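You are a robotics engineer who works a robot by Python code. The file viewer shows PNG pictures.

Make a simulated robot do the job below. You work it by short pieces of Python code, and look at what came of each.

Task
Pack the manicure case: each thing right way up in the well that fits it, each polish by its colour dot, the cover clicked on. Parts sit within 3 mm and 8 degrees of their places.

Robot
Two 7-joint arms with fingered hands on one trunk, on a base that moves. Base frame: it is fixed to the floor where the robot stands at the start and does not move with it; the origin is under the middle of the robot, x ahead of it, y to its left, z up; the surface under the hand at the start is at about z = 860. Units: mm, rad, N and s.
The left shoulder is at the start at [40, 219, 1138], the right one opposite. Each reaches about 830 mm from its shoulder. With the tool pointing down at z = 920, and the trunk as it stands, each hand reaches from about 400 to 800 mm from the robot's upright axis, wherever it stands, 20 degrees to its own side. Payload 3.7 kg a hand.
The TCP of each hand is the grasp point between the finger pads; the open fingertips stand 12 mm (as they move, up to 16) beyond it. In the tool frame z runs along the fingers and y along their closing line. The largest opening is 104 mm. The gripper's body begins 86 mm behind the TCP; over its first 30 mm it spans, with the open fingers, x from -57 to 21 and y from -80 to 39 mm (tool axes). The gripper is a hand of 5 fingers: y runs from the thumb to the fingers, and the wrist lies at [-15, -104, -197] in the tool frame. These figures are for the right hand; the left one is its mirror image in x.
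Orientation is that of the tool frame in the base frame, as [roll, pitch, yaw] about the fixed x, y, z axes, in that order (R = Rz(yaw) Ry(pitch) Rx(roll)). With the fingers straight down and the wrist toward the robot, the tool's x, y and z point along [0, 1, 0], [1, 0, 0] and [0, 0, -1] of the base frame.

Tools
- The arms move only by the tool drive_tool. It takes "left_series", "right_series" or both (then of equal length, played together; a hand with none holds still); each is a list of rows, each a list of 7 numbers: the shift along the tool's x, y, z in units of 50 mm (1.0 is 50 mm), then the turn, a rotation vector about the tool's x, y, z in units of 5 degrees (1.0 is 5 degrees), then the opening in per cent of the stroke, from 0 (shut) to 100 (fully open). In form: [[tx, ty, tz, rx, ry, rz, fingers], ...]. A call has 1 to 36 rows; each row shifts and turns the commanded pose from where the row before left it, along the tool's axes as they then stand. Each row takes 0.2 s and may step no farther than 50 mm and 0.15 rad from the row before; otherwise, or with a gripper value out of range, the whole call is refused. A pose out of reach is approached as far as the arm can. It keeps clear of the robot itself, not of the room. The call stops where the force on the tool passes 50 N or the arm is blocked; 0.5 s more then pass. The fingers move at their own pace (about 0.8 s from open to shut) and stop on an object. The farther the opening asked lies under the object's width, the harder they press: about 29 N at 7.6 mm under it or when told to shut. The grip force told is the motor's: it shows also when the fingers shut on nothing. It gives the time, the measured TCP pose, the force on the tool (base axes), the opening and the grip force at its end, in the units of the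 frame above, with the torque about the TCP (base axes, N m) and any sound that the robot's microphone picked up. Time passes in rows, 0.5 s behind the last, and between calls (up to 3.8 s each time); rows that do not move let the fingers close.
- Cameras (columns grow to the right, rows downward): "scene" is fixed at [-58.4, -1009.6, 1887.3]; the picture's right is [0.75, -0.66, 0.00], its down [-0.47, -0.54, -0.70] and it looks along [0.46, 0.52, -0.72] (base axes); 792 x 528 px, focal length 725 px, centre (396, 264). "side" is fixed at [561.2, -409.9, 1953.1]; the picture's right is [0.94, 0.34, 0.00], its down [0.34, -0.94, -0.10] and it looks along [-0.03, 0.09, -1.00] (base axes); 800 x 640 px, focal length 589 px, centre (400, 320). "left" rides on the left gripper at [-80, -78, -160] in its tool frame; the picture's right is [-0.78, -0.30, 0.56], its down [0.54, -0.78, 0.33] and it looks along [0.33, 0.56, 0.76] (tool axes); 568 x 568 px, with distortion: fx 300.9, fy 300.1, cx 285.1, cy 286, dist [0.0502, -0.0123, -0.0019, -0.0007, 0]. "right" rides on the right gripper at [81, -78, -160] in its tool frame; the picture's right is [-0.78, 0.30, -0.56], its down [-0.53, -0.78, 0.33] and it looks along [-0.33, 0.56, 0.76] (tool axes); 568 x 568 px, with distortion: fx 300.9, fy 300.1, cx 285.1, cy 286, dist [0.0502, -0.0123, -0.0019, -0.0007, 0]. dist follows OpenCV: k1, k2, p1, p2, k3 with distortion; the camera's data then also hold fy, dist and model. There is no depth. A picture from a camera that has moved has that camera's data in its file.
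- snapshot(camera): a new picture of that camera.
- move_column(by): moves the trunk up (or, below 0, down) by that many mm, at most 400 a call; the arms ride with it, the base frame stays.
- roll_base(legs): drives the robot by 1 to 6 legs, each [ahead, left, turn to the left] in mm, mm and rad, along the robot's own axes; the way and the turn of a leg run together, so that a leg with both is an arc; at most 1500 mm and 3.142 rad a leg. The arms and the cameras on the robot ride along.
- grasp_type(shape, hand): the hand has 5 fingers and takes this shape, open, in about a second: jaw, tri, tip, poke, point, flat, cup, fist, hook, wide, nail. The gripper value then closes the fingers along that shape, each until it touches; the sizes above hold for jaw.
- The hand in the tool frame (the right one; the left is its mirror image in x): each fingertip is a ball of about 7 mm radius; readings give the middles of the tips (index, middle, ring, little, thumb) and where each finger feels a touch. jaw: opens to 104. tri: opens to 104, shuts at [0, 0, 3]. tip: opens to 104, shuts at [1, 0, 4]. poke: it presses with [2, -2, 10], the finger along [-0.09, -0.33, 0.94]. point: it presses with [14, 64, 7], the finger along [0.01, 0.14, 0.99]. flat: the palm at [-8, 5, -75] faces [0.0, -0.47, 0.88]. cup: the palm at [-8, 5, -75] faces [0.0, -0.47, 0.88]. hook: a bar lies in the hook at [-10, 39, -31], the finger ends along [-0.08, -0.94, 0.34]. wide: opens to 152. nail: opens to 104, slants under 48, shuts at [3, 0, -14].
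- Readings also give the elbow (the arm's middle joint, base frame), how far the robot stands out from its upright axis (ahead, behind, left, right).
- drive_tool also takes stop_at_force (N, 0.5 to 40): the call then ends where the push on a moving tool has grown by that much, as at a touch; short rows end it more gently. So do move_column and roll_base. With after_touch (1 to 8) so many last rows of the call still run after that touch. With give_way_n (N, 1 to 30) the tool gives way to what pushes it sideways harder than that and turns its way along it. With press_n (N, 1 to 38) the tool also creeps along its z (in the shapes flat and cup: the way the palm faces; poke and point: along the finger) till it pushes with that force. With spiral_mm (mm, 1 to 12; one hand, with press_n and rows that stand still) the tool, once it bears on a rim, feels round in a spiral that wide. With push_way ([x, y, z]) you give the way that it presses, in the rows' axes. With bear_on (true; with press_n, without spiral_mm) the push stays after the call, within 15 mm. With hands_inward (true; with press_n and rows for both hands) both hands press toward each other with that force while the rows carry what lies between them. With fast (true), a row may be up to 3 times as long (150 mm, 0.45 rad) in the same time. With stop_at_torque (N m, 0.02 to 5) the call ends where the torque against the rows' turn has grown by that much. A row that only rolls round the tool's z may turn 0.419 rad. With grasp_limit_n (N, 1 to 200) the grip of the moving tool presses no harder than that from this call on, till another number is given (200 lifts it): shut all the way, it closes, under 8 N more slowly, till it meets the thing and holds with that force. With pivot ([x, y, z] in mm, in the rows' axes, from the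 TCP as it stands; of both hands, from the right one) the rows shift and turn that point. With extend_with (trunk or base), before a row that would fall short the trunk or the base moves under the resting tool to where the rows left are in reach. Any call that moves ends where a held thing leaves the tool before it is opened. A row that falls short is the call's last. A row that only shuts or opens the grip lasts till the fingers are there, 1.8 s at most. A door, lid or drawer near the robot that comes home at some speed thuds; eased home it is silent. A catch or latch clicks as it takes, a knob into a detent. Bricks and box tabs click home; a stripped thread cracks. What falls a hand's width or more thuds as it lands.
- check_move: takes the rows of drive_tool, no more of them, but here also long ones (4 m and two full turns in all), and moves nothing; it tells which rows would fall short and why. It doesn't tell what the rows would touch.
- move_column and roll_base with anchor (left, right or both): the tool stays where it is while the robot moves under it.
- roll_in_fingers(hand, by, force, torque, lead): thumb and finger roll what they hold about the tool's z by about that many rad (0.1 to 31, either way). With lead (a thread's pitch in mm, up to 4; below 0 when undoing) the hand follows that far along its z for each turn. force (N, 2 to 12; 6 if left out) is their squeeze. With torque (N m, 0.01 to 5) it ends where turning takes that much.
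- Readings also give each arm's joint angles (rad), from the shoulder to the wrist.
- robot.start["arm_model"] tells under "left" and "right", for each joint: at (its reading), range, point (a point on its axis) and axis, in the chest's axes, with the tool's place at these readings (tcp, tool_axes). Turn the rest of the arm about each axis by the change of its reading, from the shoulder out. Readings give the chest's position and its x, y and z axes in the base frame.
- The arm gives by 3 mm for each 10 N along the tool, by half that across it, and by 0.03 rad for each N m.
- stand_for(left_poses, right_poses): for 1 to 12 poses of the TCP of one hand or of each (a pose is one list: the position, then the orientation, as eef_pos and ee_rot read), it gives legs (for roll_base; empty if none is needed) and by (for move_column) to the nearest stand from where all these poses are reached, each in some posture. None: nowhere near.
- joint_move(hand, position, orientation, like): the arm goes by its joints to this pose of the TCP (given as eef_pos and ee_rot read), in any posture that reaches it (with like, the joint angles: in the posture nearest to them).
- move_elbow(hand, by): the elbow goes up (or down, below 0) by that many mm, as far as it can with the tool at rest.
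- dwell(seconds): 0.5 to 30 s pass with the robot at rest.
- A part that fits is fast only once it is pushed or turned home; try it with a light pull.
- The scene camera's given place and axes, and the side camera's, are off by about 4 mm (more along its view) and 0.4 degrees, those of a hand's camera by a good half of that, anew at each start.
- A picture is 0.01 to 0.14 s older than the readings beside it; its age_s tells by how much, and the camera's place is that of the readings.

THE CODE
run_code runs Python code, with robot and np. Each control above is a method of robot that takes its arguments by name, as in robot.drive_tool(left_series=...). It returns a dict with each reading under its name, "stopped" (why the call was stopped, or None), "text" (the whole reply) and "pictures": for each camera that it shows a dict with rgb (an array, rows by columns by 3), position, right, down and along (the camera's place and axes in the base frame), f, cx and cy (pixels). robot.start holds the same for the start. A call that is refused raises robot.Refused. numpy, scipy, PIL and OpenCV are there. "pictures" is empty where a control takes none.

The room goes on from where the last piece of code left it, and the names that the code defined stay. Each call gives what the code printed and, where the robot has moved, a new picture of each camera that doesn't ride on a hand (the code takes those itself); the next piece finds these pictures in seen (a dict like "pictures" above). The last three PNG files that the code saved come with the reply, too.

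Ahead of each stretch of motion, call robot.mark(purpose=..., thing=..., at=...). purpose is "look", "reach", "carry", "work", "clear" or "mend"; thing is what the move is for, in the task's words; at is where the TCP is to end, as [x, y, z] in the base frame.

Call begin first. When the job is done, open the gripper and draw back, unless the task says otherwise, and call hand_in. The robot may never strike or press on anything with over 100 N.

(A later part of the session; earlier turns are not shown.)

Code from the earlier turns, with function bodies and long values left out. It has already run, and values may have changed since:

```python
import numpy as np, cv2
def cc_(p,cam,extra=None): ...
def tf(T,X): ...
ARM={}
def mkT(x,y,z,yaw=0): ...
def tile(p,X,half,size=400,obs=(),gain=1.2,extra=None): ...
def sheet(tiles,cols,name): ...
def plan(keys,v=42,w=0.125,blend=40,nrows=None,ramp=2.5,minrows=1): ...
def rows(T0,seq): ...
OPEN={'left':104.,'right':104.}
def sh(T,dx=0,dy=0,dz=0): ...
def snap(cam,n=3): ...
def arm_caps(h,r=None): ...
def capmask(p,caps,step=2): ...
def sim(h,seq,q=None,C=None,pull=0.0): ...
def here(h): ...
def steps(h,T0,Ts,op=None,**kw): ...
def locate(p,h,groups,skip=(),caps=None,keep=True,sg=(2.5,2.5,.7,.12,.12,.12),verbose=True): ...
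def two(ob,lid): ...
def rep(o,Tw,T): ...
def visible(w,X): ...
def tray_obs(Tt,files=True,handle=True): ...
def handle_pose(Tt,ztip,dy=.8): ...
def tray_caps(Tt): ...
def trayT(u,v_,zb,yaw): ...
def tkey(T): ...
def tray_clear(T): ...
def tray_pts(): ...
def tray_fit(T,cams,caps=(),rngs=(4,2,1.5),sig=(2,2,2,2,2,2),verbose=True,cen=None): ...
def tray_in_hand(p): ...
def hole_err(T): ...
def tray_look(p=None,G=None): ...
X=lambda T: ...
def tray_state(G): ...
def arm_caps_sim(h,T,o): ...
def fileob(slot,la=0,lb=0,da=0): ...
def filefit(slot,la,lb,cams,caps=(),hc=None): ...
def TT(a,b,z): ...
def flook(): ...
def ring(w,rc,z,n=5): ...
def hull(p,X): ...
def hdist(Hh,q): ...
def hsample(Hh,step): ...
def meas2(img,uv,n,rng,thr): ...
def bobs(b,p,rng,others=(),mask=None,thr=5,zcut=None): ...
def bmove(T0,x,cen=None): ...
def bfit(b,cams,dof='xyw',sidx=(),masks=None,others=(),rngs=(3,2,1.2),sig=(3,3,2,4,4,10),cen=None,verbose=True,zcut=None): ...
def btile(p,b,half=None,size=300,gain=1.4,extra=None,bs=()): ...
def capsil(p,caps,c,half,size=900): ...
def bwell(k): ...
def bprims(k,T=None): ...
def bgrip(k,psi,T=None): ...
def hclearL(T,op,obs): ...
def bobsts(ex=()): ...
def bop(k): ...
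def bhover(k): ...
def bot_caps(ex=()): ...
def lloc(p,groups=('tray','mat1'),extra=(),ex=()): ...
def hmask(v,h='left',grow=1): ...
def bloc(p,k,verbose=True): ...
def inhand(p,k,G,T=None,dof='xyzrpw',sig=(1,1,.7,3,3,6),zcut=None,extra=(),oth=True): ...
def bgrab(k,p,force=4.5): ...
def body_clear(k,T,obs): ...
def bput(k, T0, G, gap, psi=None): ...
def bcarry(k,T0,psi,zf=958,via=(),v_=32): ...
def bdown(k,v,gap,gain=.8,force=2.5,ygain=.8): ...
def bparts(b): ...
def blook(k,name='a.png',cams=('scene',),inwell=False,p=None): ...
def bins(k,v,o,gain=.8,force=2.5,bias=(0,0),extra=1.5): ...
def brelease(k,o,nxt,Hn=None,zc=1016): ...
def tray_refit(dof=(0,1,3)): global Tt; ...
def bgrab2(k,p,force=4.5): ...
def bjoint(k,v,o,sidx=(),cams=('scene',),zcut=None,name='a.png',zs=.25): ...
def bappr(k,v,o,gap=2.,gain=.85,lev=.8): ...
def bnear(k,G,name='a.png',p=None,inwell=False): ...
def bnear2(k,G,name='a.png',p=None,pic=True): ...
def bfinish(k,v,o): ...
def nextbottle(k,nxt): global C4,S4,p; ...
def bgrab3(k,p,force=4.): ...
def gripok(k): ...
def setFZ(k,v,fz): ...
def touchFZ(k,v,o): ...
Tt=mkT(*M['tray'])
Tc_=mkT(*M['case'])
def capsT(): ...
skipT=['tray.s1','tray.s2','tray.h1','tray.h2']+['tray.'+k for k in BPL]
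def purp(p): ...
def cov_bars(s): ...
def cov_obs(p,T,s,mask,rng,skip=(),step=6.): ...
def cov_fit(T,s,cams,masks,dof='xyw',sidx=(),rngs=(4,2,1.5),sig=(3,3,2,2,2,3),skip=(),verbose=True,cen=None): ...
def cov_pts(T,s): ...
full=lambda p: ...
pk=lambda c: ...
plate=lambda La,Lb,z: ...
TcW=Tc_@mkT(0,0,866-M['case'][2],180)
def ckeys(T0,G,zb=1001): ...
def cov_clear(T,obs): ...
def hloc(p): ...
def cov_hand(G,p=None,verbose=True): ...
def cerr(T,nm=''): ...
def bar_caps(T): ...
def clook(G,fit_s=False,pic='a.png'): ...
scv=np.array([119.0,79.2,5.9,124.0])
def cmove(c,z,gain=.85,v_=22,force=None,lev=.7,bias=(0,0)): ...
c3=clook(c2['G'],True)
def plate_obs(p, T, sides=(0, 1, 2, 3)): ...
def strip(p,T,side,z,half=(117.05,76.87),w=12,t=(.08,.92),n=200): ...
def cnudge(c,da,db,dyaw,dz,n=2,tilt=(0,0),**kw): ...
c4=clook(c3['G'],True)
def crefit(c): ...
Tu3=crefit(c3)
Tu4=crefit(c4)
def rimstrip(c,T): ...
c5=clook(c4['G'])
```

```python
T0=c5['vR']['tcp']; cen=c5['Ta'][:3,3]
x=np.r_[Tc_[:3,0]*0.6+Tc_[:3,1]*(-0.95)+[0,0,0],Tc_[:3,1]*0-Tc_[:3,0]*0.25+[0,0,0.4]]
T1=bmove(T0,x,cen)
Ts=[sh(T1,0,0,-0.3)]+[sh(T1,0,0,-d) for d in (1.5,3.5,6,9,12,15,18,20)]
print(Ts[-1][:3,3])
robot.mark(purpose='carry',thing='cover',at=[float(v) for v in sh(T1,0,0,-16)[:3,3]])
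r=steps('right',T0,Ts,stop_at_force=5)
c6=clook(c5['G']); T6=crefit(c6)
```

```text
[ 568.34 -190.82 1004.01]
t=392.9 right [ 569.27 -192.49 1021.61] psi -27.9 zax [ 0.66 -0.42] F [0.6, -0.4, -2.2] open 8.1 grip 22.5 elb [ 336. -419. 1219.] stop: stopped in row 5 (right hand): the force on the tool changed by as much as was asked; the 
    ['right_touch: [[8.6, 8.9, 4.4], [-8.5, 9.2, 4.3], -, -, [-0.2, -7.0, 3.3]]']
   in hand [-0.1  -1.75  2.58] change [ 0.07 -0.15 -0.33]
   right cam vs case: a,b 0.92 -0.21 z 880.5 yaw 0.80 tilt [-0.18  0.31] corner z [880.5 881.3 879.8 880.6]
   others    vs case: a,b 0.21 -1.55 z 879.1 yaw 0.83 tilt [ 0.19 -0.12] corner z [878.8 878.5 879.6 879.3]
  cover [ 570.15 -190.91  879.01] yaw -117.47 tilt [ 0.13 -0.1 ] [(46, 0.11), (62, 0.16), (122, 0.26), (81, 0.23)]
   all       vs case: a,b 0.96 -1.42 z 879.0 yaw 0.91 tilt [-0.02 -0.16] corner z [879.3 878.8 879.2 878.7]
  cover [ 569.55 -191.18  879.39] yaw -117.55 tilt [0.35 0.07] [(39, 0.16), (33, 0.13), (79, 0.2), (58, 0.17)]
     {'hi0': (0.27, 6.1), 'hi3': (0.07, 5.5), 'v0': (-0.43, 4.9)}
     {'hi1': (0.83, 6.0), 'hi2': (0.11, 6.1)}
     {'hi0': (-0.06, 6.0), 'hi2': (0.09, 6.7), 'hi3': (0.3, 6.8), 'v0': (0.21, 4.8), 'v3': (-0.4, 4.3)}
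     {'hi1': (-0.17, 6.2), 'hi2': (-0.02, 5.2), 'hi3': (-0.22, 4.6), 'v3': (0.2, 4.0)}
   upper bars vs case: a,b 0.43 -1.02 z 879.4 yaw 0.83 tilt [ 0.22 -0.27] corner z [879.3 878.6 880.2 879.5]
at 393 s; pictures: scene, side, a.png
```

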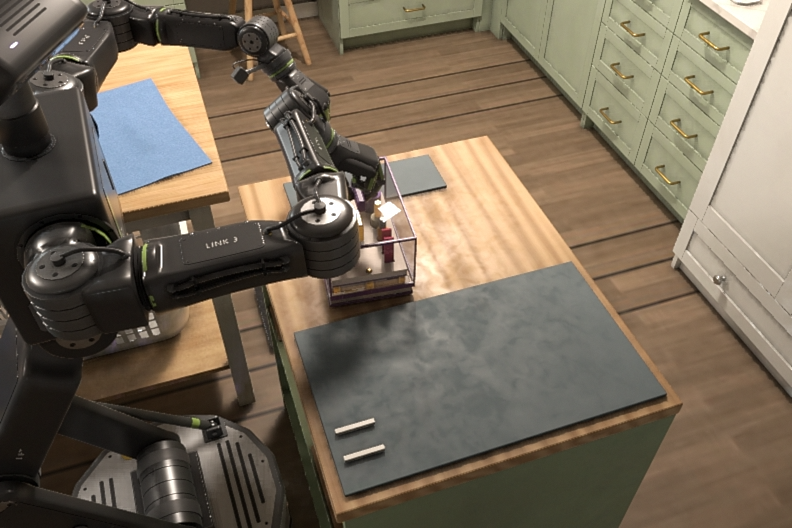

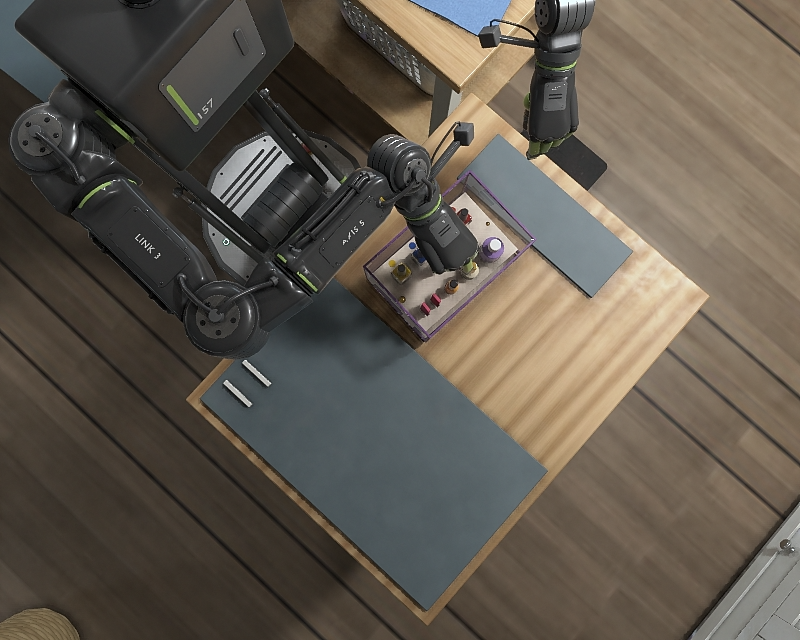

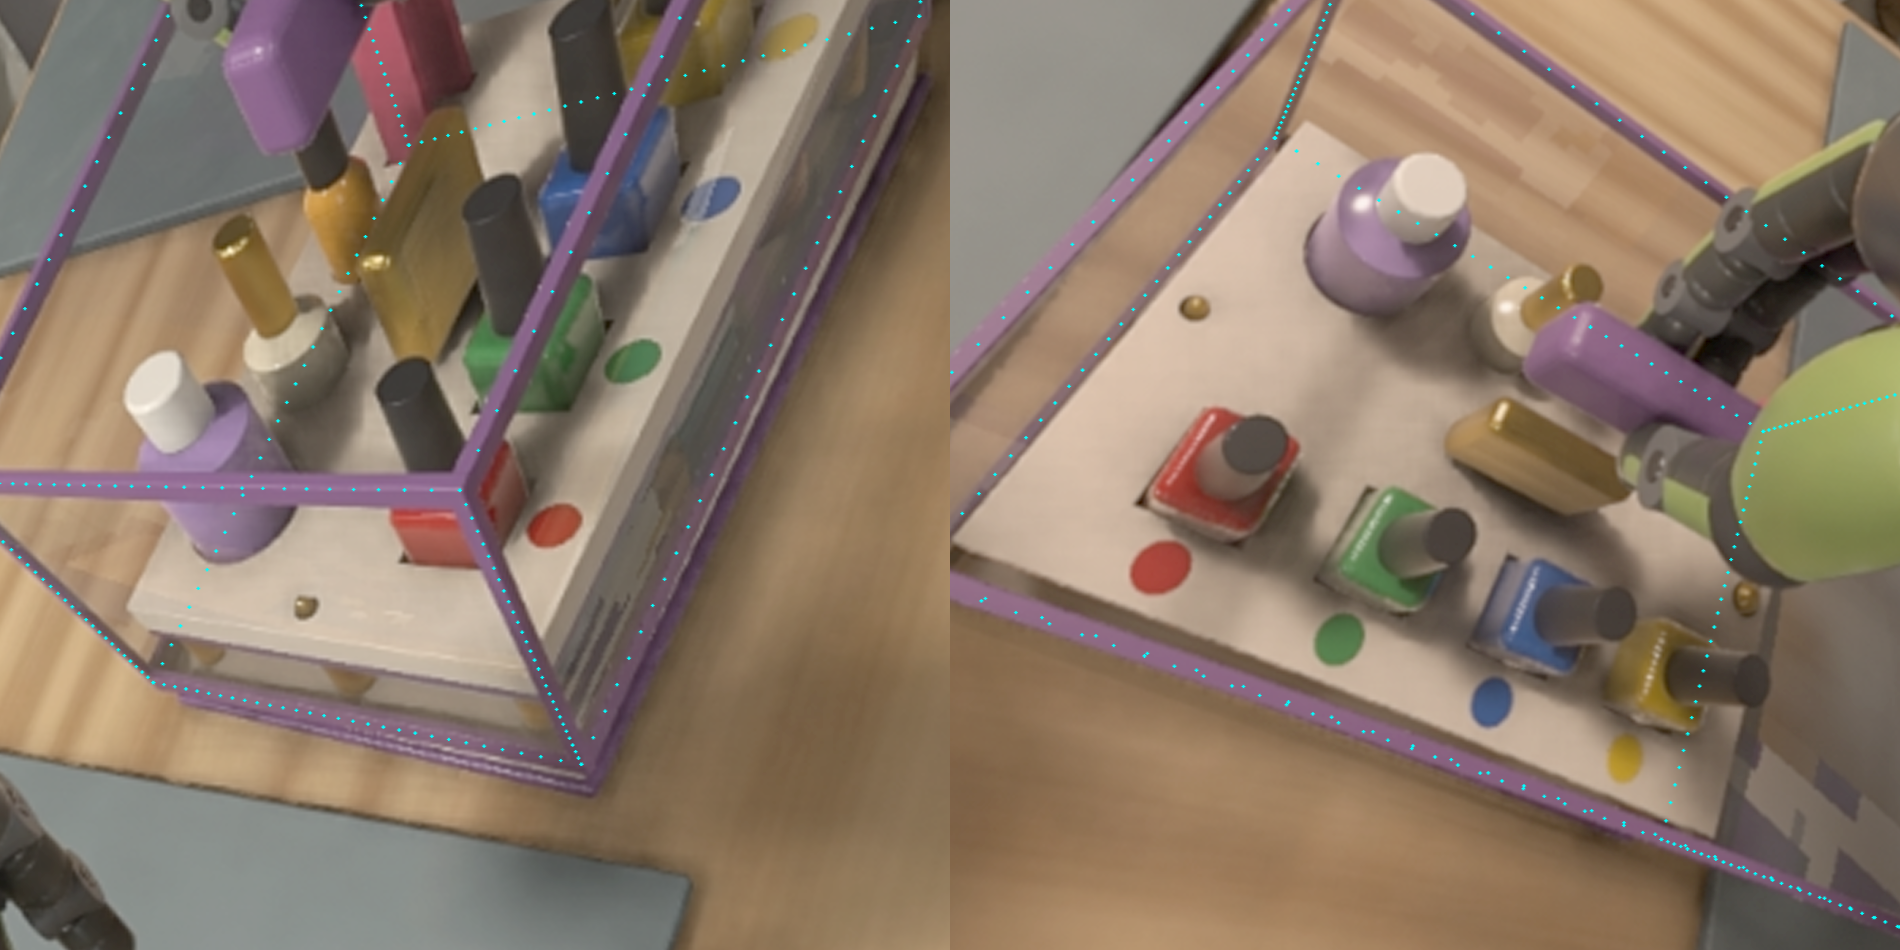

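```python
for nm in ['c2','c3','c4','c5','c6']:
    if nm in globals():
        c=globals()[nm]
        if isinstance(c,dict) and 'vR' in c:
            T=c['vR']['tcp']; D=np.linalg.inv(Tc_)@T
            print(nm,'cam tcp ab',D[:2,3].round(2),'z %.2f'%T[2,3],'psi %.2f'%np.degrees(np.arctan2(T[1,1],T[0,1])),'zax(ab)',np.degrees(D[:2,2]).round(2), list(c['vR'].keys()))
print(r['text'])
```

```text
c2 cam tcp ab [-1.3   1.05] z 1076.53 psi -28.37 zax(ab) [-0.29 -0.33] ['p', 'cam', 'g', 'x', 'skip', 'mask', 'r', 'tcp', 'pc', 'case', 'tray']
c3 cam tcp ab [0.76 0.87] z 1025.82 psi -28.88 zax(ab) [-0.28 -0.23] ['p', 'cam', 'g', 'x', 'skip', 'mask', 'r', 'tcp', 'pc', 'case', 'tray']
c4 cam tcp ab [-0.39  0.53] z 1024.04 psi -28.70 zax(ab) [-0.24 -0.58] ['p', 'cam', 'g', 'x', 'skip', 'mask', 'r', 'tcp', 'pc', 'case', 'tray']
c5 cam tcp ab [-0.42  0.54] z 1024.01 psi -28.70 zax(ab) [-0.23 -0.58] ['p', 'cam', 'g', 'x', 'skip', 'mask', 'r', 'tcp', 'pc', 'case', 'tray']
c6 cam tcp ab [ 0.6  -1.16] z 1023.13 psi -27.90 zax(ab) [-0.07 -0.66] ['p', 'cam', 'g', 'x', 'skip', 'mask', 'r', 'tcp', 'pc', 'case', 'tray']
clock: 392.9
left_eef_pos: [631.8, 42.4, 989.2]
left_ee_rot: [3.137, 0.004, 0.425]
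left_wrist_force: [0.1, 0.0, -0.3]
left_moment: [-0.02, -0.01, 0.01]
left_opening: 34.5
left_gripper_force: 0.0
left_shape: tip
left_fingertips: [[-0.1, 24.6, 4.0], [8.7, -4.8, -47.8], [24.8, -6.9, -55.9], [36.5, -8.3, -62.0], [0.1, -24.7, 2.9]]
left_joint angles: [1.384, 1.236, -1.407, 1.82, 1.677, -0.942, -0.279]
left_elbow: [406.9, 364.2, 1188.7]
right_eef_pos: [571.0, -192.6, 1021.6]
right_ee_rot: [3.128, 0.001, 1.083]
right_wrist_force: [0.6, -0.4, -2.2]
right_moment: [0.03, 0.0, 0.01]
right_opening: 8.1
right_gripper_force: 22.5
right_shape: tri
right_fingertips: [[9.1, 13.1, 4.3], [-8.7, 13.3, 3.4], [-25.4, -4.5, -64.7], [-36.8, -4.4, -71.6], [0.3, -11.9, 2.6]]
right_touch: [[8.6, 8.9, 4.4], [-8.5, 9.2, 4.3], -, -, [-0.2, -7.0, 3.3]]
right_joint angles: [1.611, 0.159, -1.581, 1.677, 0.951, -1.621, 1.649]
right_elbow: [335.6, -419.1, 1218.9]
right joints allow a turn about the tool's z of: [1.571, -2.967]
trunk travel left (down, up): [-446.0, 26.0]
robot x, y, heading: [80.7, -67.9, -0.338]
stands out: [554.0, 309.0, 582.0, 297.0]
chest position: [85.7, -62.8, 1207.7]
chest axes: [[0.9425, -0.3342, -0.0028], [0.3341, 0.9425, -0.002], [0.0033, 0.0009, 1.0]]
stopped in row 5 (right hand): the force on the tool changed by as much as was asked; the commanded pose now lies on the row's line, as far along as the tool got
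at 393 s; pictures: none, as the robot has not moved
```

```python
T0=c6['vR']['tcp']; cen=c6['Ta'][:3,3]
x=np.r_[Tc_[:3,0]*(-0.4)+Tc_[:3,1]*(0.85),0,0,-0.6]
T1=bmove(T0,x,cen)
Ts=[sh(bmove(T0,x*.6,cen),0,0,1.2),sh(T1,0,0,1.2)]+[sh(T1,0,0,-d) for d in (0,1.5,3.5,6,9,12,15,18)]
robot.mark(purpose='carry',thing='cover',at=[float(v) for v in sh(T1,0,0,-14)[:3,3]])
r=steps('right',T0,Ts,stop_at_force=6)
print(r['right_moment'])
c7=clook(c6['G']); T7=crefit(c7)
T=c7['vR']['tcp']; D=np.linalg.inv(Tc_)@T
print('cam tcp ab',D[:2,3].round(2),'z %.2f'%T[2,3],'psi %.2f'%np.degrees(np.arctan2(T[1,1],T[0,1])),'zax(ab)',np.degrees(D[:2,2]).round(2))
```

```text
t=395.5 right [ 567.46 -190.8  1013.53] psi -28.2 zax [ 0.43 -0.49] F [-3.1, 1.3, -1.6] open 7.9 grip 22.1 elb [ 333. -419. 1212.] stop: stopped in row 10 (right hand): the force on the tool changed by as much as was asked; the
    ['heard: snap', 'right_touch: [[9.0, 8.3, 3.8], [-7.8, 7.9, 3.9], -, -, [-0.1, -8.3, 3.4]]']
[-0.01, -0.02, -0.01]
   in hand [-0.22 -1.79  2.8 ] change [0.04 0.53 0.37]
   right cam vs case: a,b 0.78 1.46 z 868.6 yaw 0.03 tilt [-0.55  0.17] corner z [869.6 870.  867.2 867.7]
   others    vs case: a,b 0.21 0.32 z 867.3 yaw -0.03 tilt [-0.23 -0.12] corner z [867.9 867.6 867.  866.6]
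  cover [ 568.03 -190.43  867.68] yaw -118.36 tilt [ 0.09 -0.27] [(36, 0.19), (55, 0.44), (141, 0.2), (80, 0.23)]
   all       vs case: a,b 0.37 0.68 z 867.7 yaw 0.02 tilt [-0.2  -0.21] corner z [868.4 867.8 867.6 867. ]
  cover [ 568.23 -190.84  867.65] yaw -118.32 tilt [ 0.07 -0.12] [(35, 0.1), (30, 0.07), (82, 0.15), (55, 0.1)]
     {'hi0': (0.26, 6.2), 'hi3': (0.05, 5.5), 'v0': (-0.96, 5.1)}
     {'hi1': (0.84, 5.6), 'hi2': (0.05, 6.1)}
     {'hi0': (-0.02, 5.8), 'hi2': (0.03, 6.6), 'hi3': (0.28, 6.8), 'v0': (0.34, 4.9), 'v1': (0.38, 5.8), 'v3': (-0.28, 4.4)}
     {'hi1': (-0.09, 6.2), 'hi2': (0.09, 5.2), 'hi3': (-0.1, 4.7), 'v3': (0.16, 4.0)}
   upper bars vs case: a,b 0.10 0.30 z 867.6 yaw 0.06 tilt [-0.07 -0.12] corner z [868.  867.6 867.7 867.3]
cam tcp ab [-0.34  0.12] z 1011.45 psi -28.30 zax(ab) [-0.23 -0.56]
at 395 s; pictures: scene, side, a.png
```

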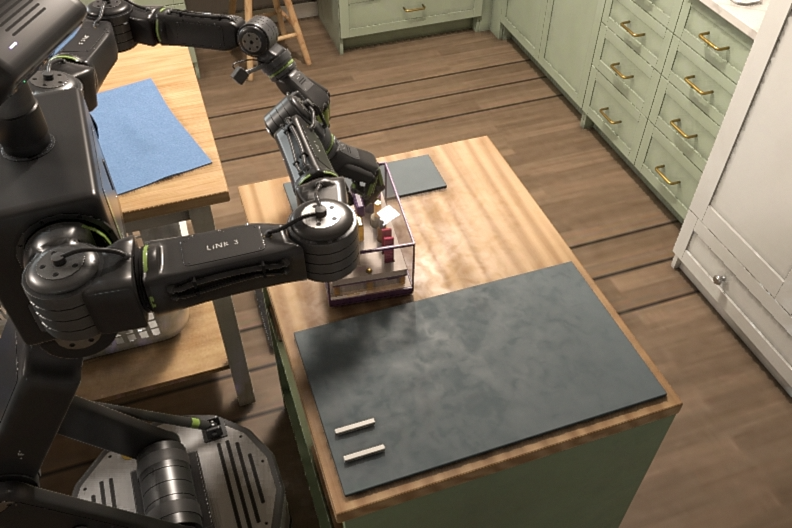

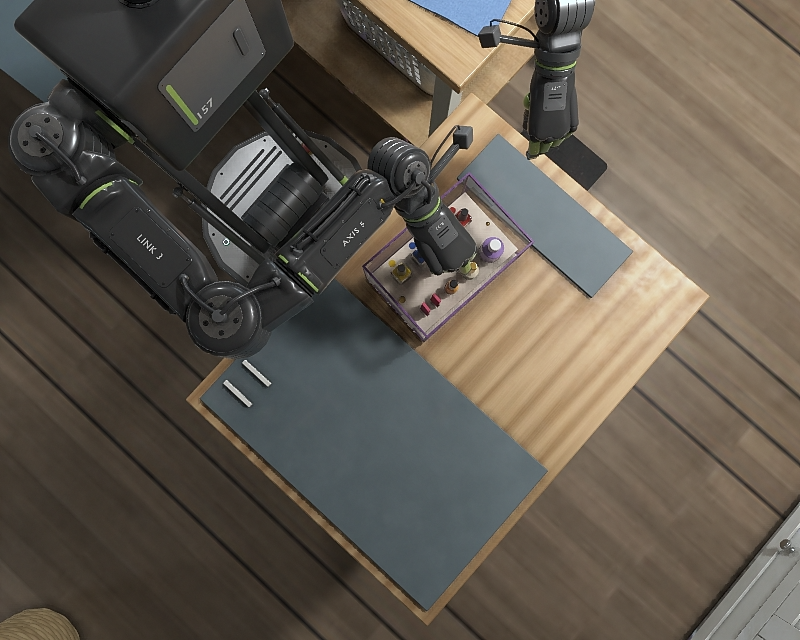

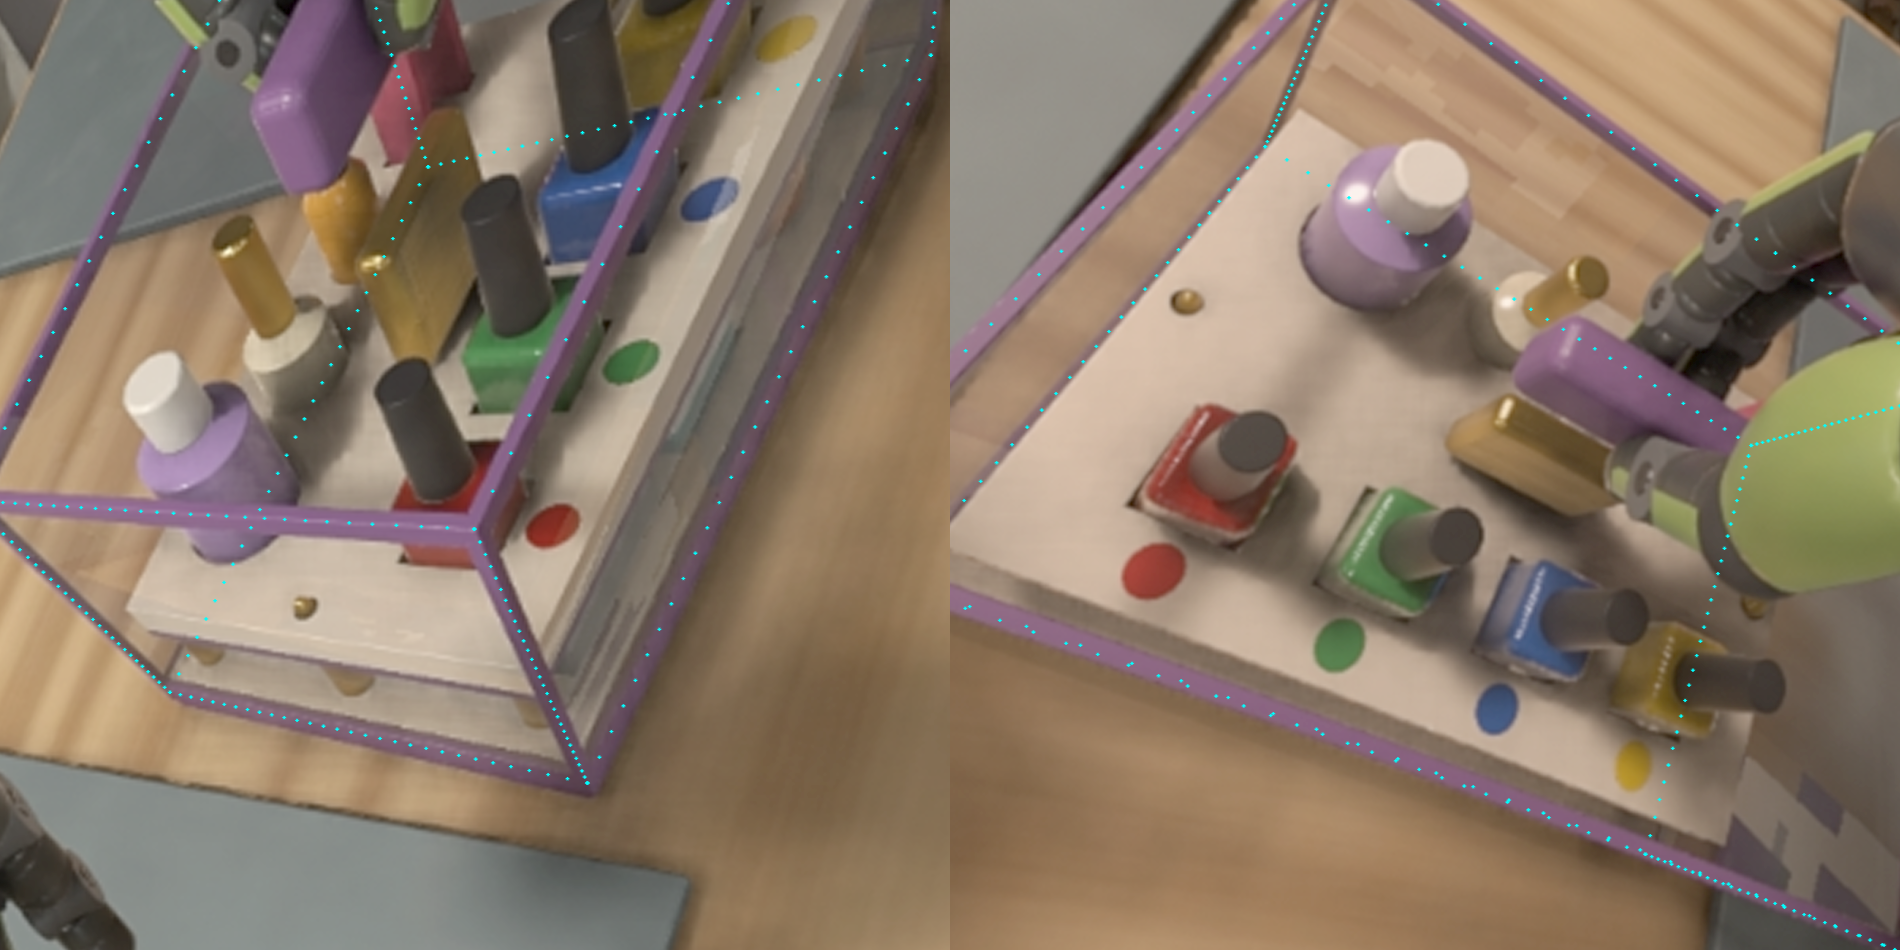

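```python
T0=c7['vR']['tcp']
robot.mark(purpose='work',thing='cover',at=[float(v) for v in sh(T0,0,0,-1)[:3,3]])
r=steps('right',T0,[sh(T0,0,0,-d) for d in (1.5,3,4,5,6)],stop_at_force=11)
print(r['right_moment'])
c8=clook(c7['G'],pic=None); T8=crefit(c8)
T=c8['vR']['tcp']; D=np.linalg.inv(Tc_)@T
print('cam tcp ab',D[:2,3].round(2),'z %.2f'%T[2,3],'psi %.2f'%np.degrees(np.arctan2(T[1,1],T[0,1])),'zax(ab)',np.degrees(D[:2,2]).round(2))
```

```text
t=396.6 right [ 567.79 -191.42 1009.15] psi -28.3 zax [ 0.63 -0.47] F [-2.4, 1.1, 5.5] open 7.9 grip 22.2 elb [ 334. -417. 1214.] stop: None
    ['right_touch: [[9.5, 7.2, 4.1], [-7.4, 7.9, 3.8], -, -, [0.1, -7.5, 2.5]]']
[0.0, 0.03, 0.0]
   in hand [-0.21 -1.49  2.39] change [ 0.39 -0.1  -0.14]
   right cam vs case: a,b 0.76 1.55 z 868.7 yaw 0.10 tilt [-0.54  0.03] corner z [869.7 869.8 867.5 867.6]
   others    vs case: a,b 0.28 0.40 z 867.4 yaw -0.02 tilt [-0.27 -0.14] corner z [868.1 867.7 867.  866.6]
  cover [ 567.97 -190.37  867.8 ] yaw -118.39 tilt [ 0.09 -0.28] [(37, 0.23), (56, 0.41), (141, 0.19), (80, 0.33)]
   all       vs case: a,b 0.39 0.76 z 867.8 yaw -0.01 tilt [-0.21 -0.21] corner z [868.5 867.9 867.7 867.1]
  cover [ 568.17 -190.87  867.79] yaw -118.34 tilt [ 0.07 -0.1 ] [(36, 0.13), (30, 0.08), (82, 0.15), (55, 0.16)]
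     {'hi0': (0.28, 6.2), 'hi3': (0.03, 5.5)}
     {'hi1': (0.88, 5.6), 'hi2': (0.07, 6.2)}
     {'hi0': (-0.01, 5.9), 'hi2': (0.01, 6.6), 'hi3': (0.28, 6.7), 'v0': (0.29, 4.9), 'v1': (0.33, 5.8), 'v3': (-0.23, 4.4)}
     {'hi1': (-0.12, 6.2), 'hi2': (0.14, 5.2), 'hi3': (-0.18, 4.7), 'v3': (0.07, 4.1)}
   upper bars vs case: a,b 0.05 0.34 z 867.8 yaw 0.04 tilt [-0.05 -0.11] corner z [868.1 867.7 867.8 867.5]
cam tcp ab [-0.33  0.16] z 1011.06 psi -28.37 zax(ab) [-0.14 -0.8 ]
at 397 s; pictures: scene, side
```

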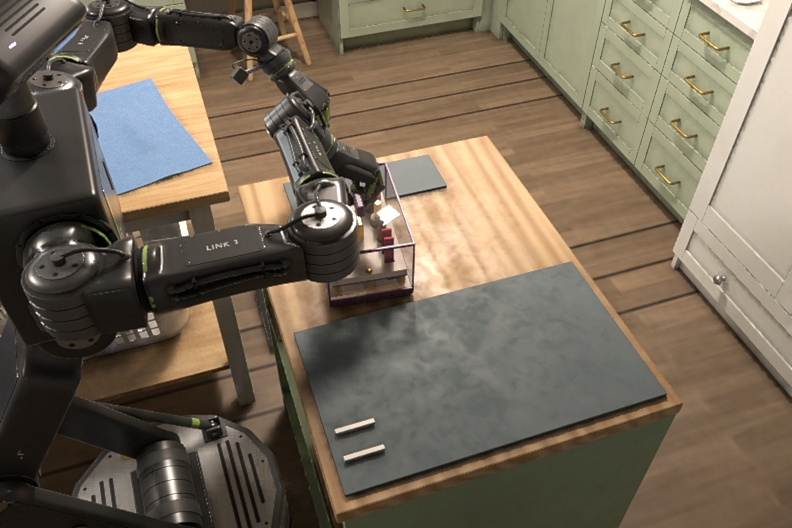

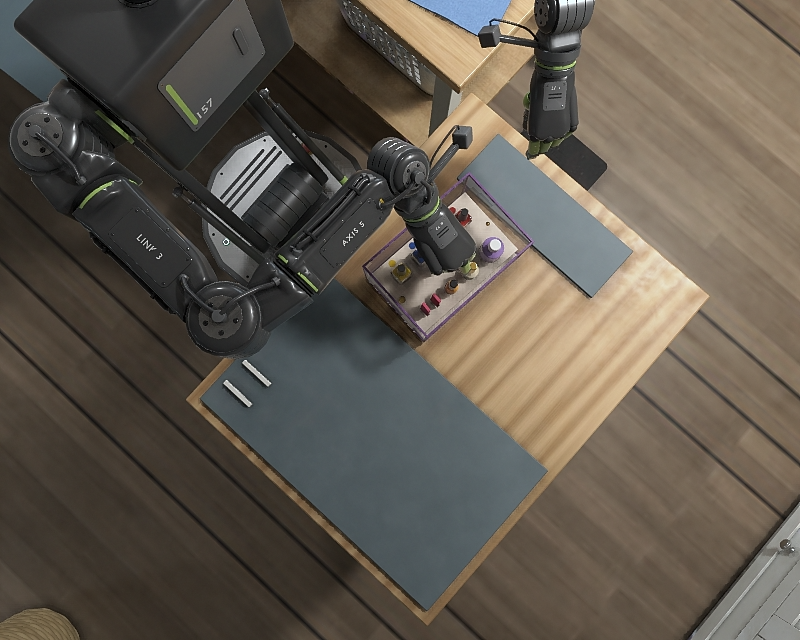

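```python
T0=c8['vR']['tcp']
robot.mark(purpose='work',thing='cover',at=[float(v) for v in sh(T0,0,0,1)[:3,3]])
r=steps('right',T0,[sh(T0,0,0,d) for d in (3,6,8,9.5,10.5,11.5)],stop_at_force=14)
print(r['right_moment'])
c9=clook(c8['G'],pic='a.png'); T9=crefit(c9)
T=c9['vR']['tcp']; D=np.linalg.inv(Tc_)@T
print('cam tcp ab',D[:2,3].round(2),'z %.2f'%T[2,3],'psi %.2f'%np.degrees(np.arctan2(T[1,1],T[0,1])),'zax(ab)',np.degrees(D[:2,2]).round(2))
```

```text
t=398.0 right [ 568.15 -191.09 1013.66] psi -28.7 zax [ 0.47 -0.52] F [-0.2, 1.8, -14.5] open 7.5 grip 21.6 elb [ 335. -417. 1212.] stop: None
    ['right_touch: [[9.3, 7.9, 4.7], [-8.2, 7.4, 4.0], -, -, [0.9, -8.1, 3.3]]']
[-0.01, -0.02, 0.02]
   in hand [-0.09 -2.12  3.3 ] change [-0.43  0.11 -0.09]
   right cam vs case: a,b 0.74 1.57 z 868.9 yaw 0.02 tilt [-0.53  0.26] corner z [869.7 870.4 867.5 868.2]
   others    vs case: a,b 0.25 0.34 z 867.4 yaw -0.00 tilt [-0.24 -0.11] corner z [868.1 867.8 867.  866.7]
  cover [ 568.06 -190.4   867.76] yaw -118.35 tilt [ 0.06 -0.28] [(35, 0.19), (55, 0.48), (141, 0.17), (80, 0.28)]
   all       vs case: a,b 0.42 0.66 z 867.8 yaw 0.03 tilt [-0.21 -0.18] corner z [868.5 868.  867.6 867.1]
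  cover [ 568.22 -190.84  867.76] yaw -118.32 tilt [ 0.06 -0.11] [(34, 0.12), (30, 0.09), (82, 0.16), (55, 0.15)]
     {'hi0': (0.27, 6.1), 'hi3': (0.05, 5.5)}
     {'hi1': (0.9, 5.6), 'hi2': (0.06, 6.1)}
     {'hi0': (-0.03, 5.9), 'hi2': (0.02, 6.5), 'hi3': (0.3, 6.7), 'v0': (0.23, 4.9), 'v1': (0.45, 5.6), 'v3': (-0.25, 4.4)}
     {'hi1': (-0.08, 6.3), 'hi2': (0.15, 5.2), 'hi3': (-0.17, 4.6), 'v3': (0.07, 3.8)}
   upper bars vs case: a,b 0.10 0.31 z 867.8 yaw 0.06 tilt [-0.07 -0.1 ] corner z [868.  867.8 867.8 867.5]
cam tcp ab [-0.46  0.11] z 1012.23 psi -28.54 zax(ab) [-0.25 -0.59]
at 398 s; pictures: scene, side, a.png
```

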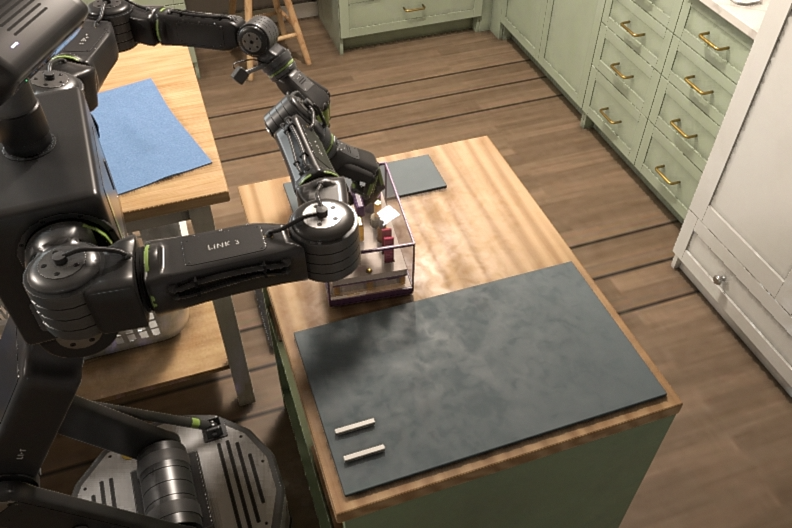

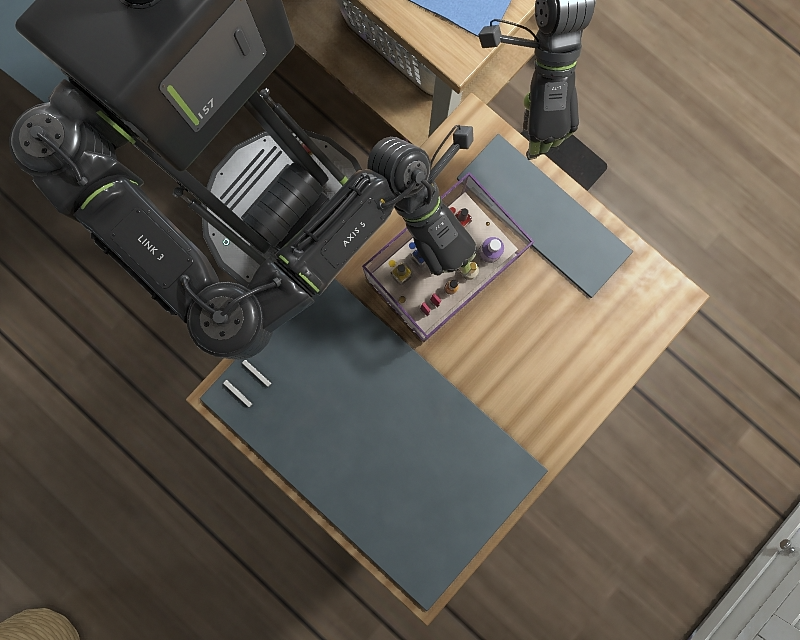

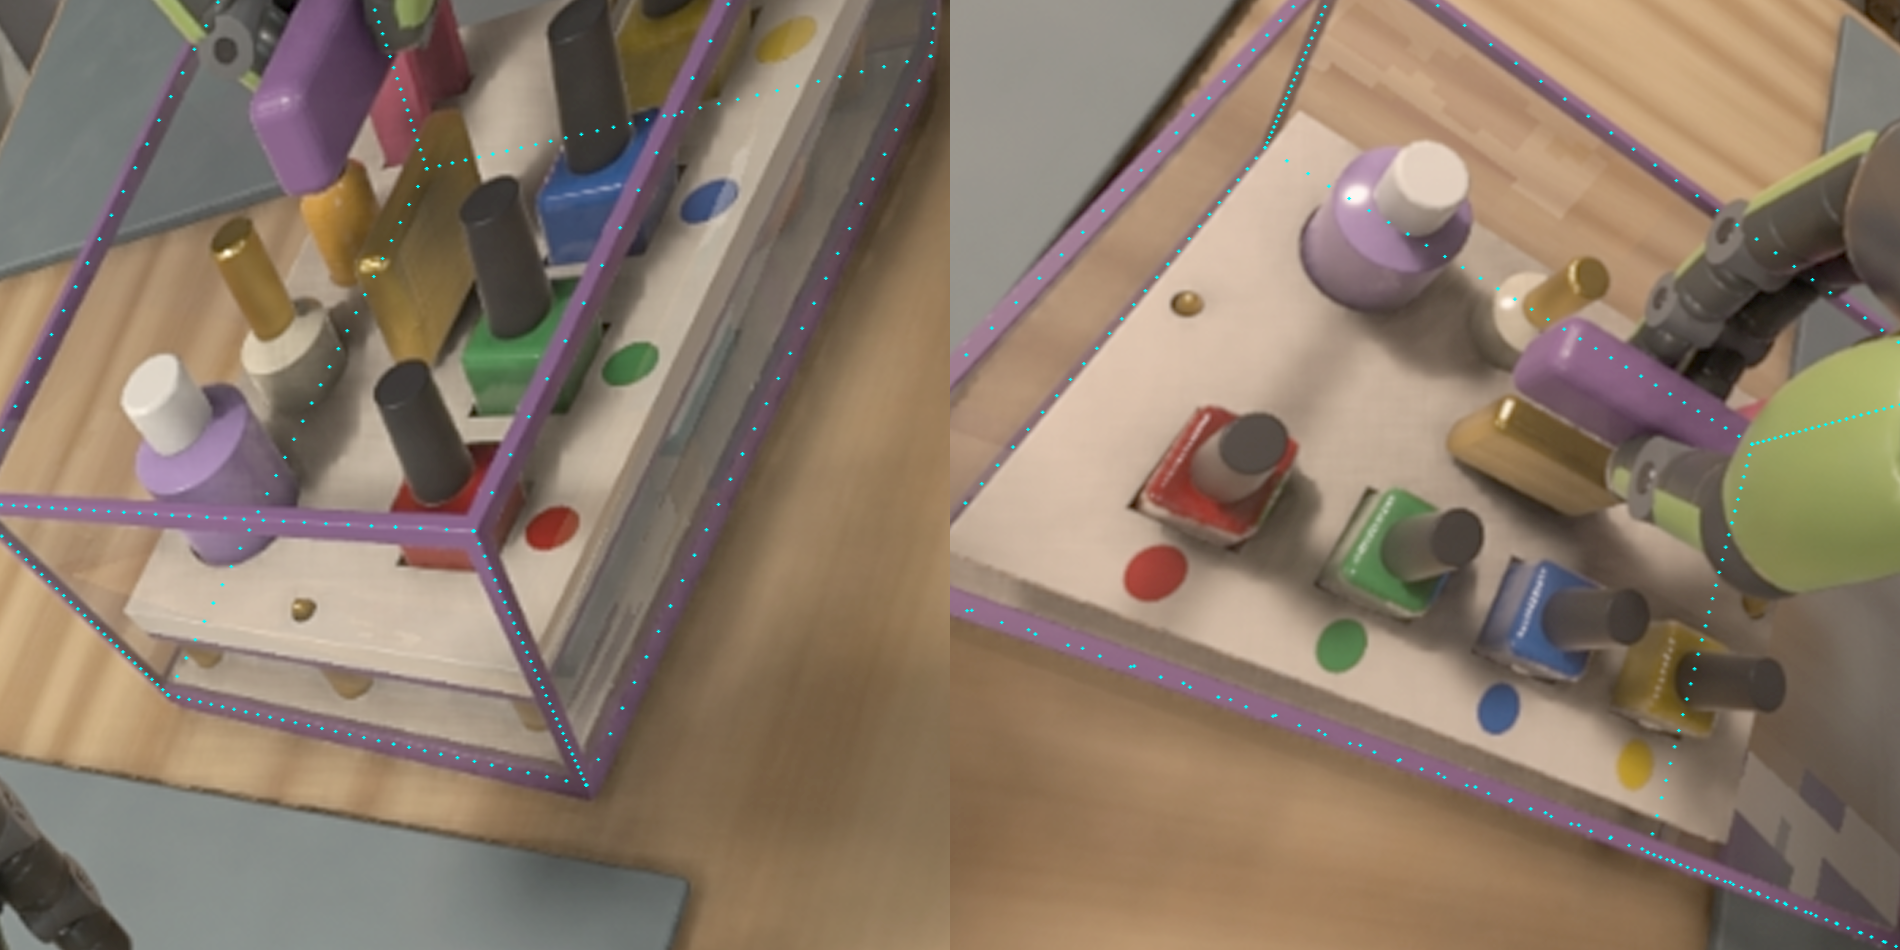

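```python
h='right'
T0=here(h); print(T0[:3,3], OPEN)
Tr_=sh(T0,0,0,-5)
back=-Tc_[:3,1]*-1
print('toward robot',back)
for dz,db in ((110,0),(105,40),(100,-30)):
    Te=sh(T0,*(back*db+[0,0,dz]))
    seq=[(Tr_,0),(Tr_,40),(Tr_,40)]+plan([(Tr_,40),(sh(T0,0,0,40),48),(Te,104)],v=36,w=.1,blend=20)
    print(dz,db,len(seq),robot.check_move(right_series=rows(T0,seq))['text'])
    o=sim(h,seq); m=ARM[h]; print(' margin',np.min([np.minimum(a[0]-m['lo'],m['hi']-a[0]) for a in o],0).round(2),'end elbow',o[-1][2])
```

```text
[ 568.13 -191.43 1012.23] {'left': 34.0, 'right': 0}
toward robot [-0.88  0.48  0.  ]
110 0 9 every row is in reach
right fingertips at the last pose, as now bent (base frame): [[585.0, -190.0, 1123.0], [577.0, -205.0, 1123.0], [552.0, -211.0, 1192.0], [546.0, -221.0, 1198.0], [559.0, -185.0, 1123.0]]
 margin [1.2  0.55 0.97 0.82 1.76 0.26 1.33] end elbow [ 334.94 -410.26 1272.23]
105 40 9 every row is in reach
right fingertips at the last pose, as now bent (base frame): [[550.0, -171.0, 1118.0], [541.0, -186.0, 1118.0], [516.0, -192.0, 1186.0], [511.0, -202.0, 1192.0], [524.0, -166.0, 1118.0]]
 margin [1.21 0.54 0.97 0.76 1.74 0.19 1.33] end elbow [ 336.34 -407.67 1271.22]
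100 -30 9 every row is in reach
right fingertips at the last pose, as now bent (base frame): [[611.0, -204.0, 1113.0], [603.0, -219.0, 1113.0], [578.0, -225.0, 1182.0], [572.0, -236.0, 1188.0], [585.0, -200.0, 1114.0]]
 margin [1.22 0.55 0.97 0.82 1.79 0.33 1.33] end elbow [ 336.18 -410.55 1265.65]
at 398 s; pictures: scene, side
```

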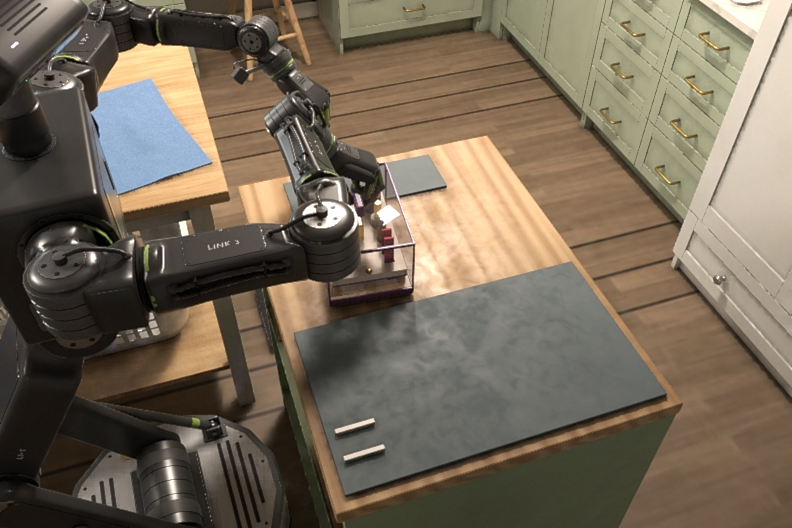

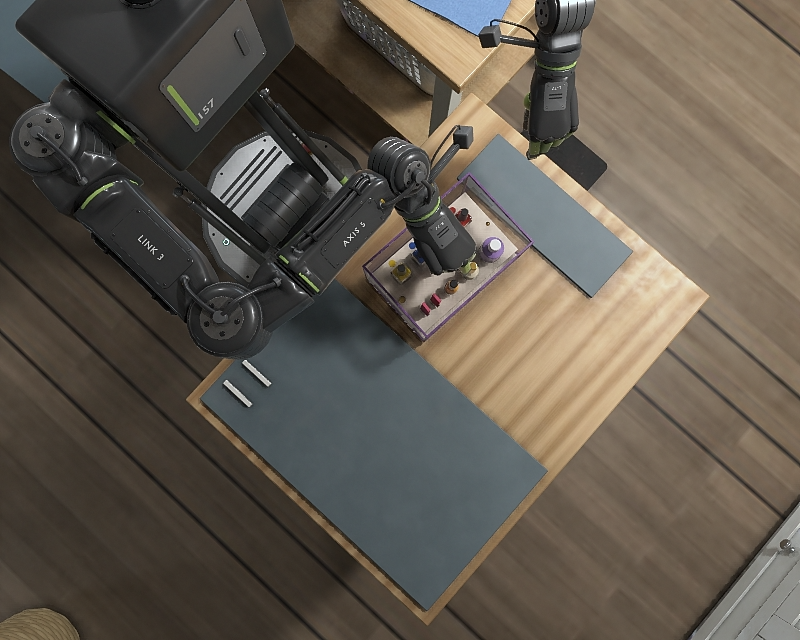

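```python
Te=sh(T0,*(Tc_[:3,1]*35-Tc_[:3,0]*70+[0,0,115]))
seq=[(Tr_,0),(Tr_,44),(Tr_,44),(sh(Tr_,0,0,4),44)]+plan([(sh(Tr_,0,0,4),44),(sh(T0,0,0,55),52),(Te,104)],v=36,w=.1,blend=25)
for T,o in seq: print((np.linalg.inv(Tc_)@T)[:2,3].round(1),T[2,3].round(1),round(o))
ck=robot.check_move(right_series=rows(T0,seq))['text']; print(ck)
if ck.startswith('every row'):
    robot.mark(purpose='clear',thing='cover',at=[float(v) for v in Te[:3,3]])
    r=steps('right',T0,[T for T,_ in seq],[o for _,o in seq])
```

```text
[-0.5  0.1] 1007.2 0
[-0.5  0.1] 1007.2 44
[-0.5  0.1] 1007.2 44
[-0.5  0.1] 1011.2 44
[-0.5  0.1] 1018.0 45
[-0.5  0.1] 1038.1 48
[-6.9  3.3] 1068.7 55
[-28.7  14.2] 1091.5 73
[-51.4  25.6] 1110.9 90
[-65.7  32.7] 1123.1 100
[-70.5  35.1] 1127.2 104
every row is in reach
right fingertips at the last pose, as now bent (base frame): [[521.0, -235.0, 1128.0], [512.0, -250.0, 1128.0], [488.0, -256.0, 1196.0], [482.0, -266.0, 1202.0], [495.0, -230.0, 1128.0]]
t=401.5 right [ 502.73 -237.23 1130.43] psi -28.8 zax [ 0.88 -0.49] F [0.9, 0.3, 0.6] open 96.9 grip 0.1 elb [ 294. -473. 1289.] stop: None
at 402 s; pictures: scene, side
```

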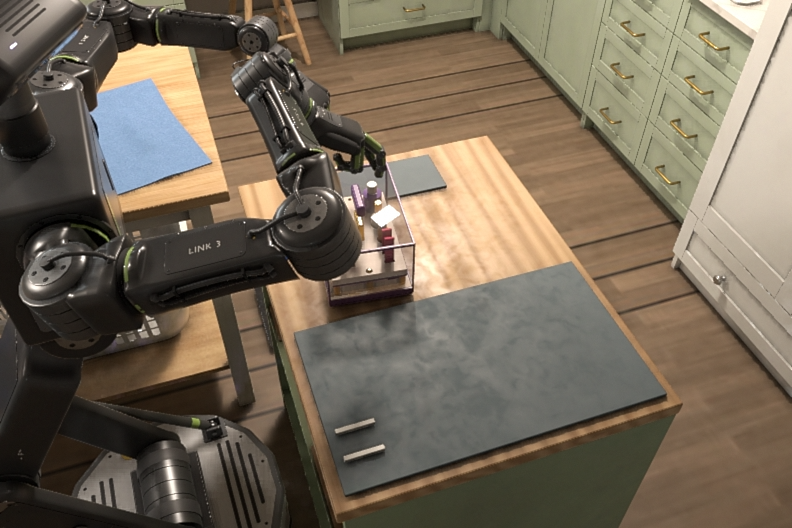

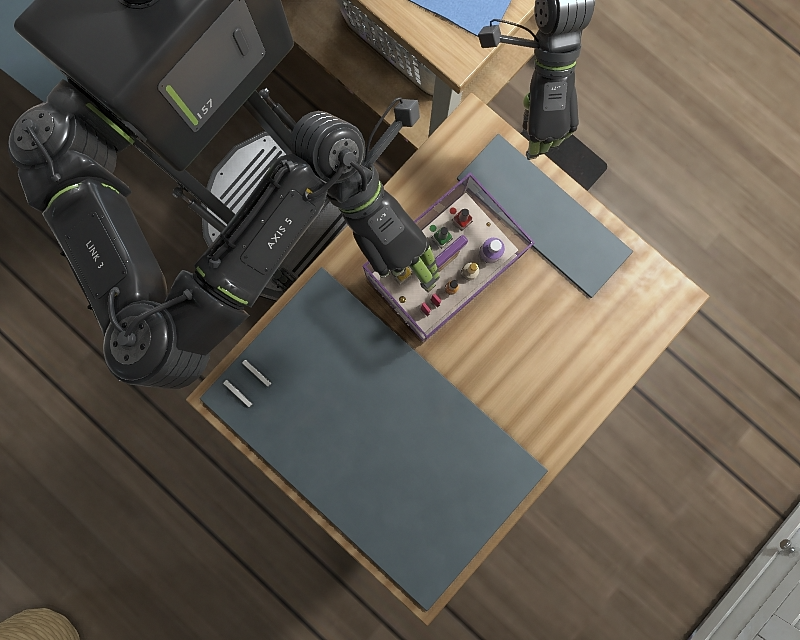

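```python
pR=snap('right',8); pL=snap('left',8); S_=cc_(snap('side',10),'side'); C_=cc_(snap('scene',10),'scene')
Tk=T9
vR=locate(pR,'right',['tray','mat1'],skipT,caps=capsT()+bar_caps(Tk)+[(tf(Tk,[-28,0,140]),tf(Tk,[28,0,140]),17)],keep=False)
vl=locate(pL,'left',['tray','mat1'],skipT,caps=capsT()+bar_caps(Tk),keep=False)
cF=dict(S=S_,C=C_,vl=vl,vR=vR,Tf=T9); TF=crefit(cF)
sheet([tile(vR['pc'],tf(Tc_,[0,0,70]),175,950,gain=1.4),tile(vl['pc'],tf(Tc_,[20,10,50]),170,950,gain=1.3)],2,'a.png')
sheet([tile(S_,tf(Tc_,[0,0,70]),100,950,gain=1.3),tile(C_,tf(Tc_,[-40,0,60]),85,950,gain=1.4)],2,'b.png')
```

```text
  located: 142/178 pts, med 0.18 px; tcp [ 501.63 -237.18 1132.11] d [-1.73  1.58  1.52  0.04 -0.07  0.05]
  located: 157/221 pts, med 0.20 px; tcp [630.8   42.47 989.19] d [-0.24  0.48 -0.36  0.05 -0.03 -0.18]
  cover [ 568.61 -190.51  868.17] yaw -118.70 tilt [ 0.13 -0.26] [(40, 0.32), (29, 0.13), (87, 0.23), (120, 0.2)]
     {'hi0': (0.49, 6.8), 'hi3': (0.18, 5.5)}
     {'hi1': (0.89, 4.8), 'hi2': (-0.07, 6.2), 'hi3': (0.09, 6.8)}
     {'hi0': (0.21, 5.8), 'hi2': (0.02, 6.6), 'hi3': (0.25, 6.7), 'v0': (0.52, 4.7), 'v1': (1.2, 5.6), 'v3': (-0.26, 4.4)}
     {'hi0': (-0.22, 3.9), 'hi1': (-0.07, 5.9), 'hi2': (0.16, 5.0), 'hi3': (-0.28, 5.3), 'v1': (0.39, 5.2), 'v2': (0.99, 4.3), 'v3': (0.2, 4.8)}
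   upper bars vs case: a,b 0.58 0.12 z 868.2 yaw -0.32 tilt [-0.16 -0.24] corner z [868.8 868.2 868.2 867.5]
at 418 s; pictures: a.png, b.png
```

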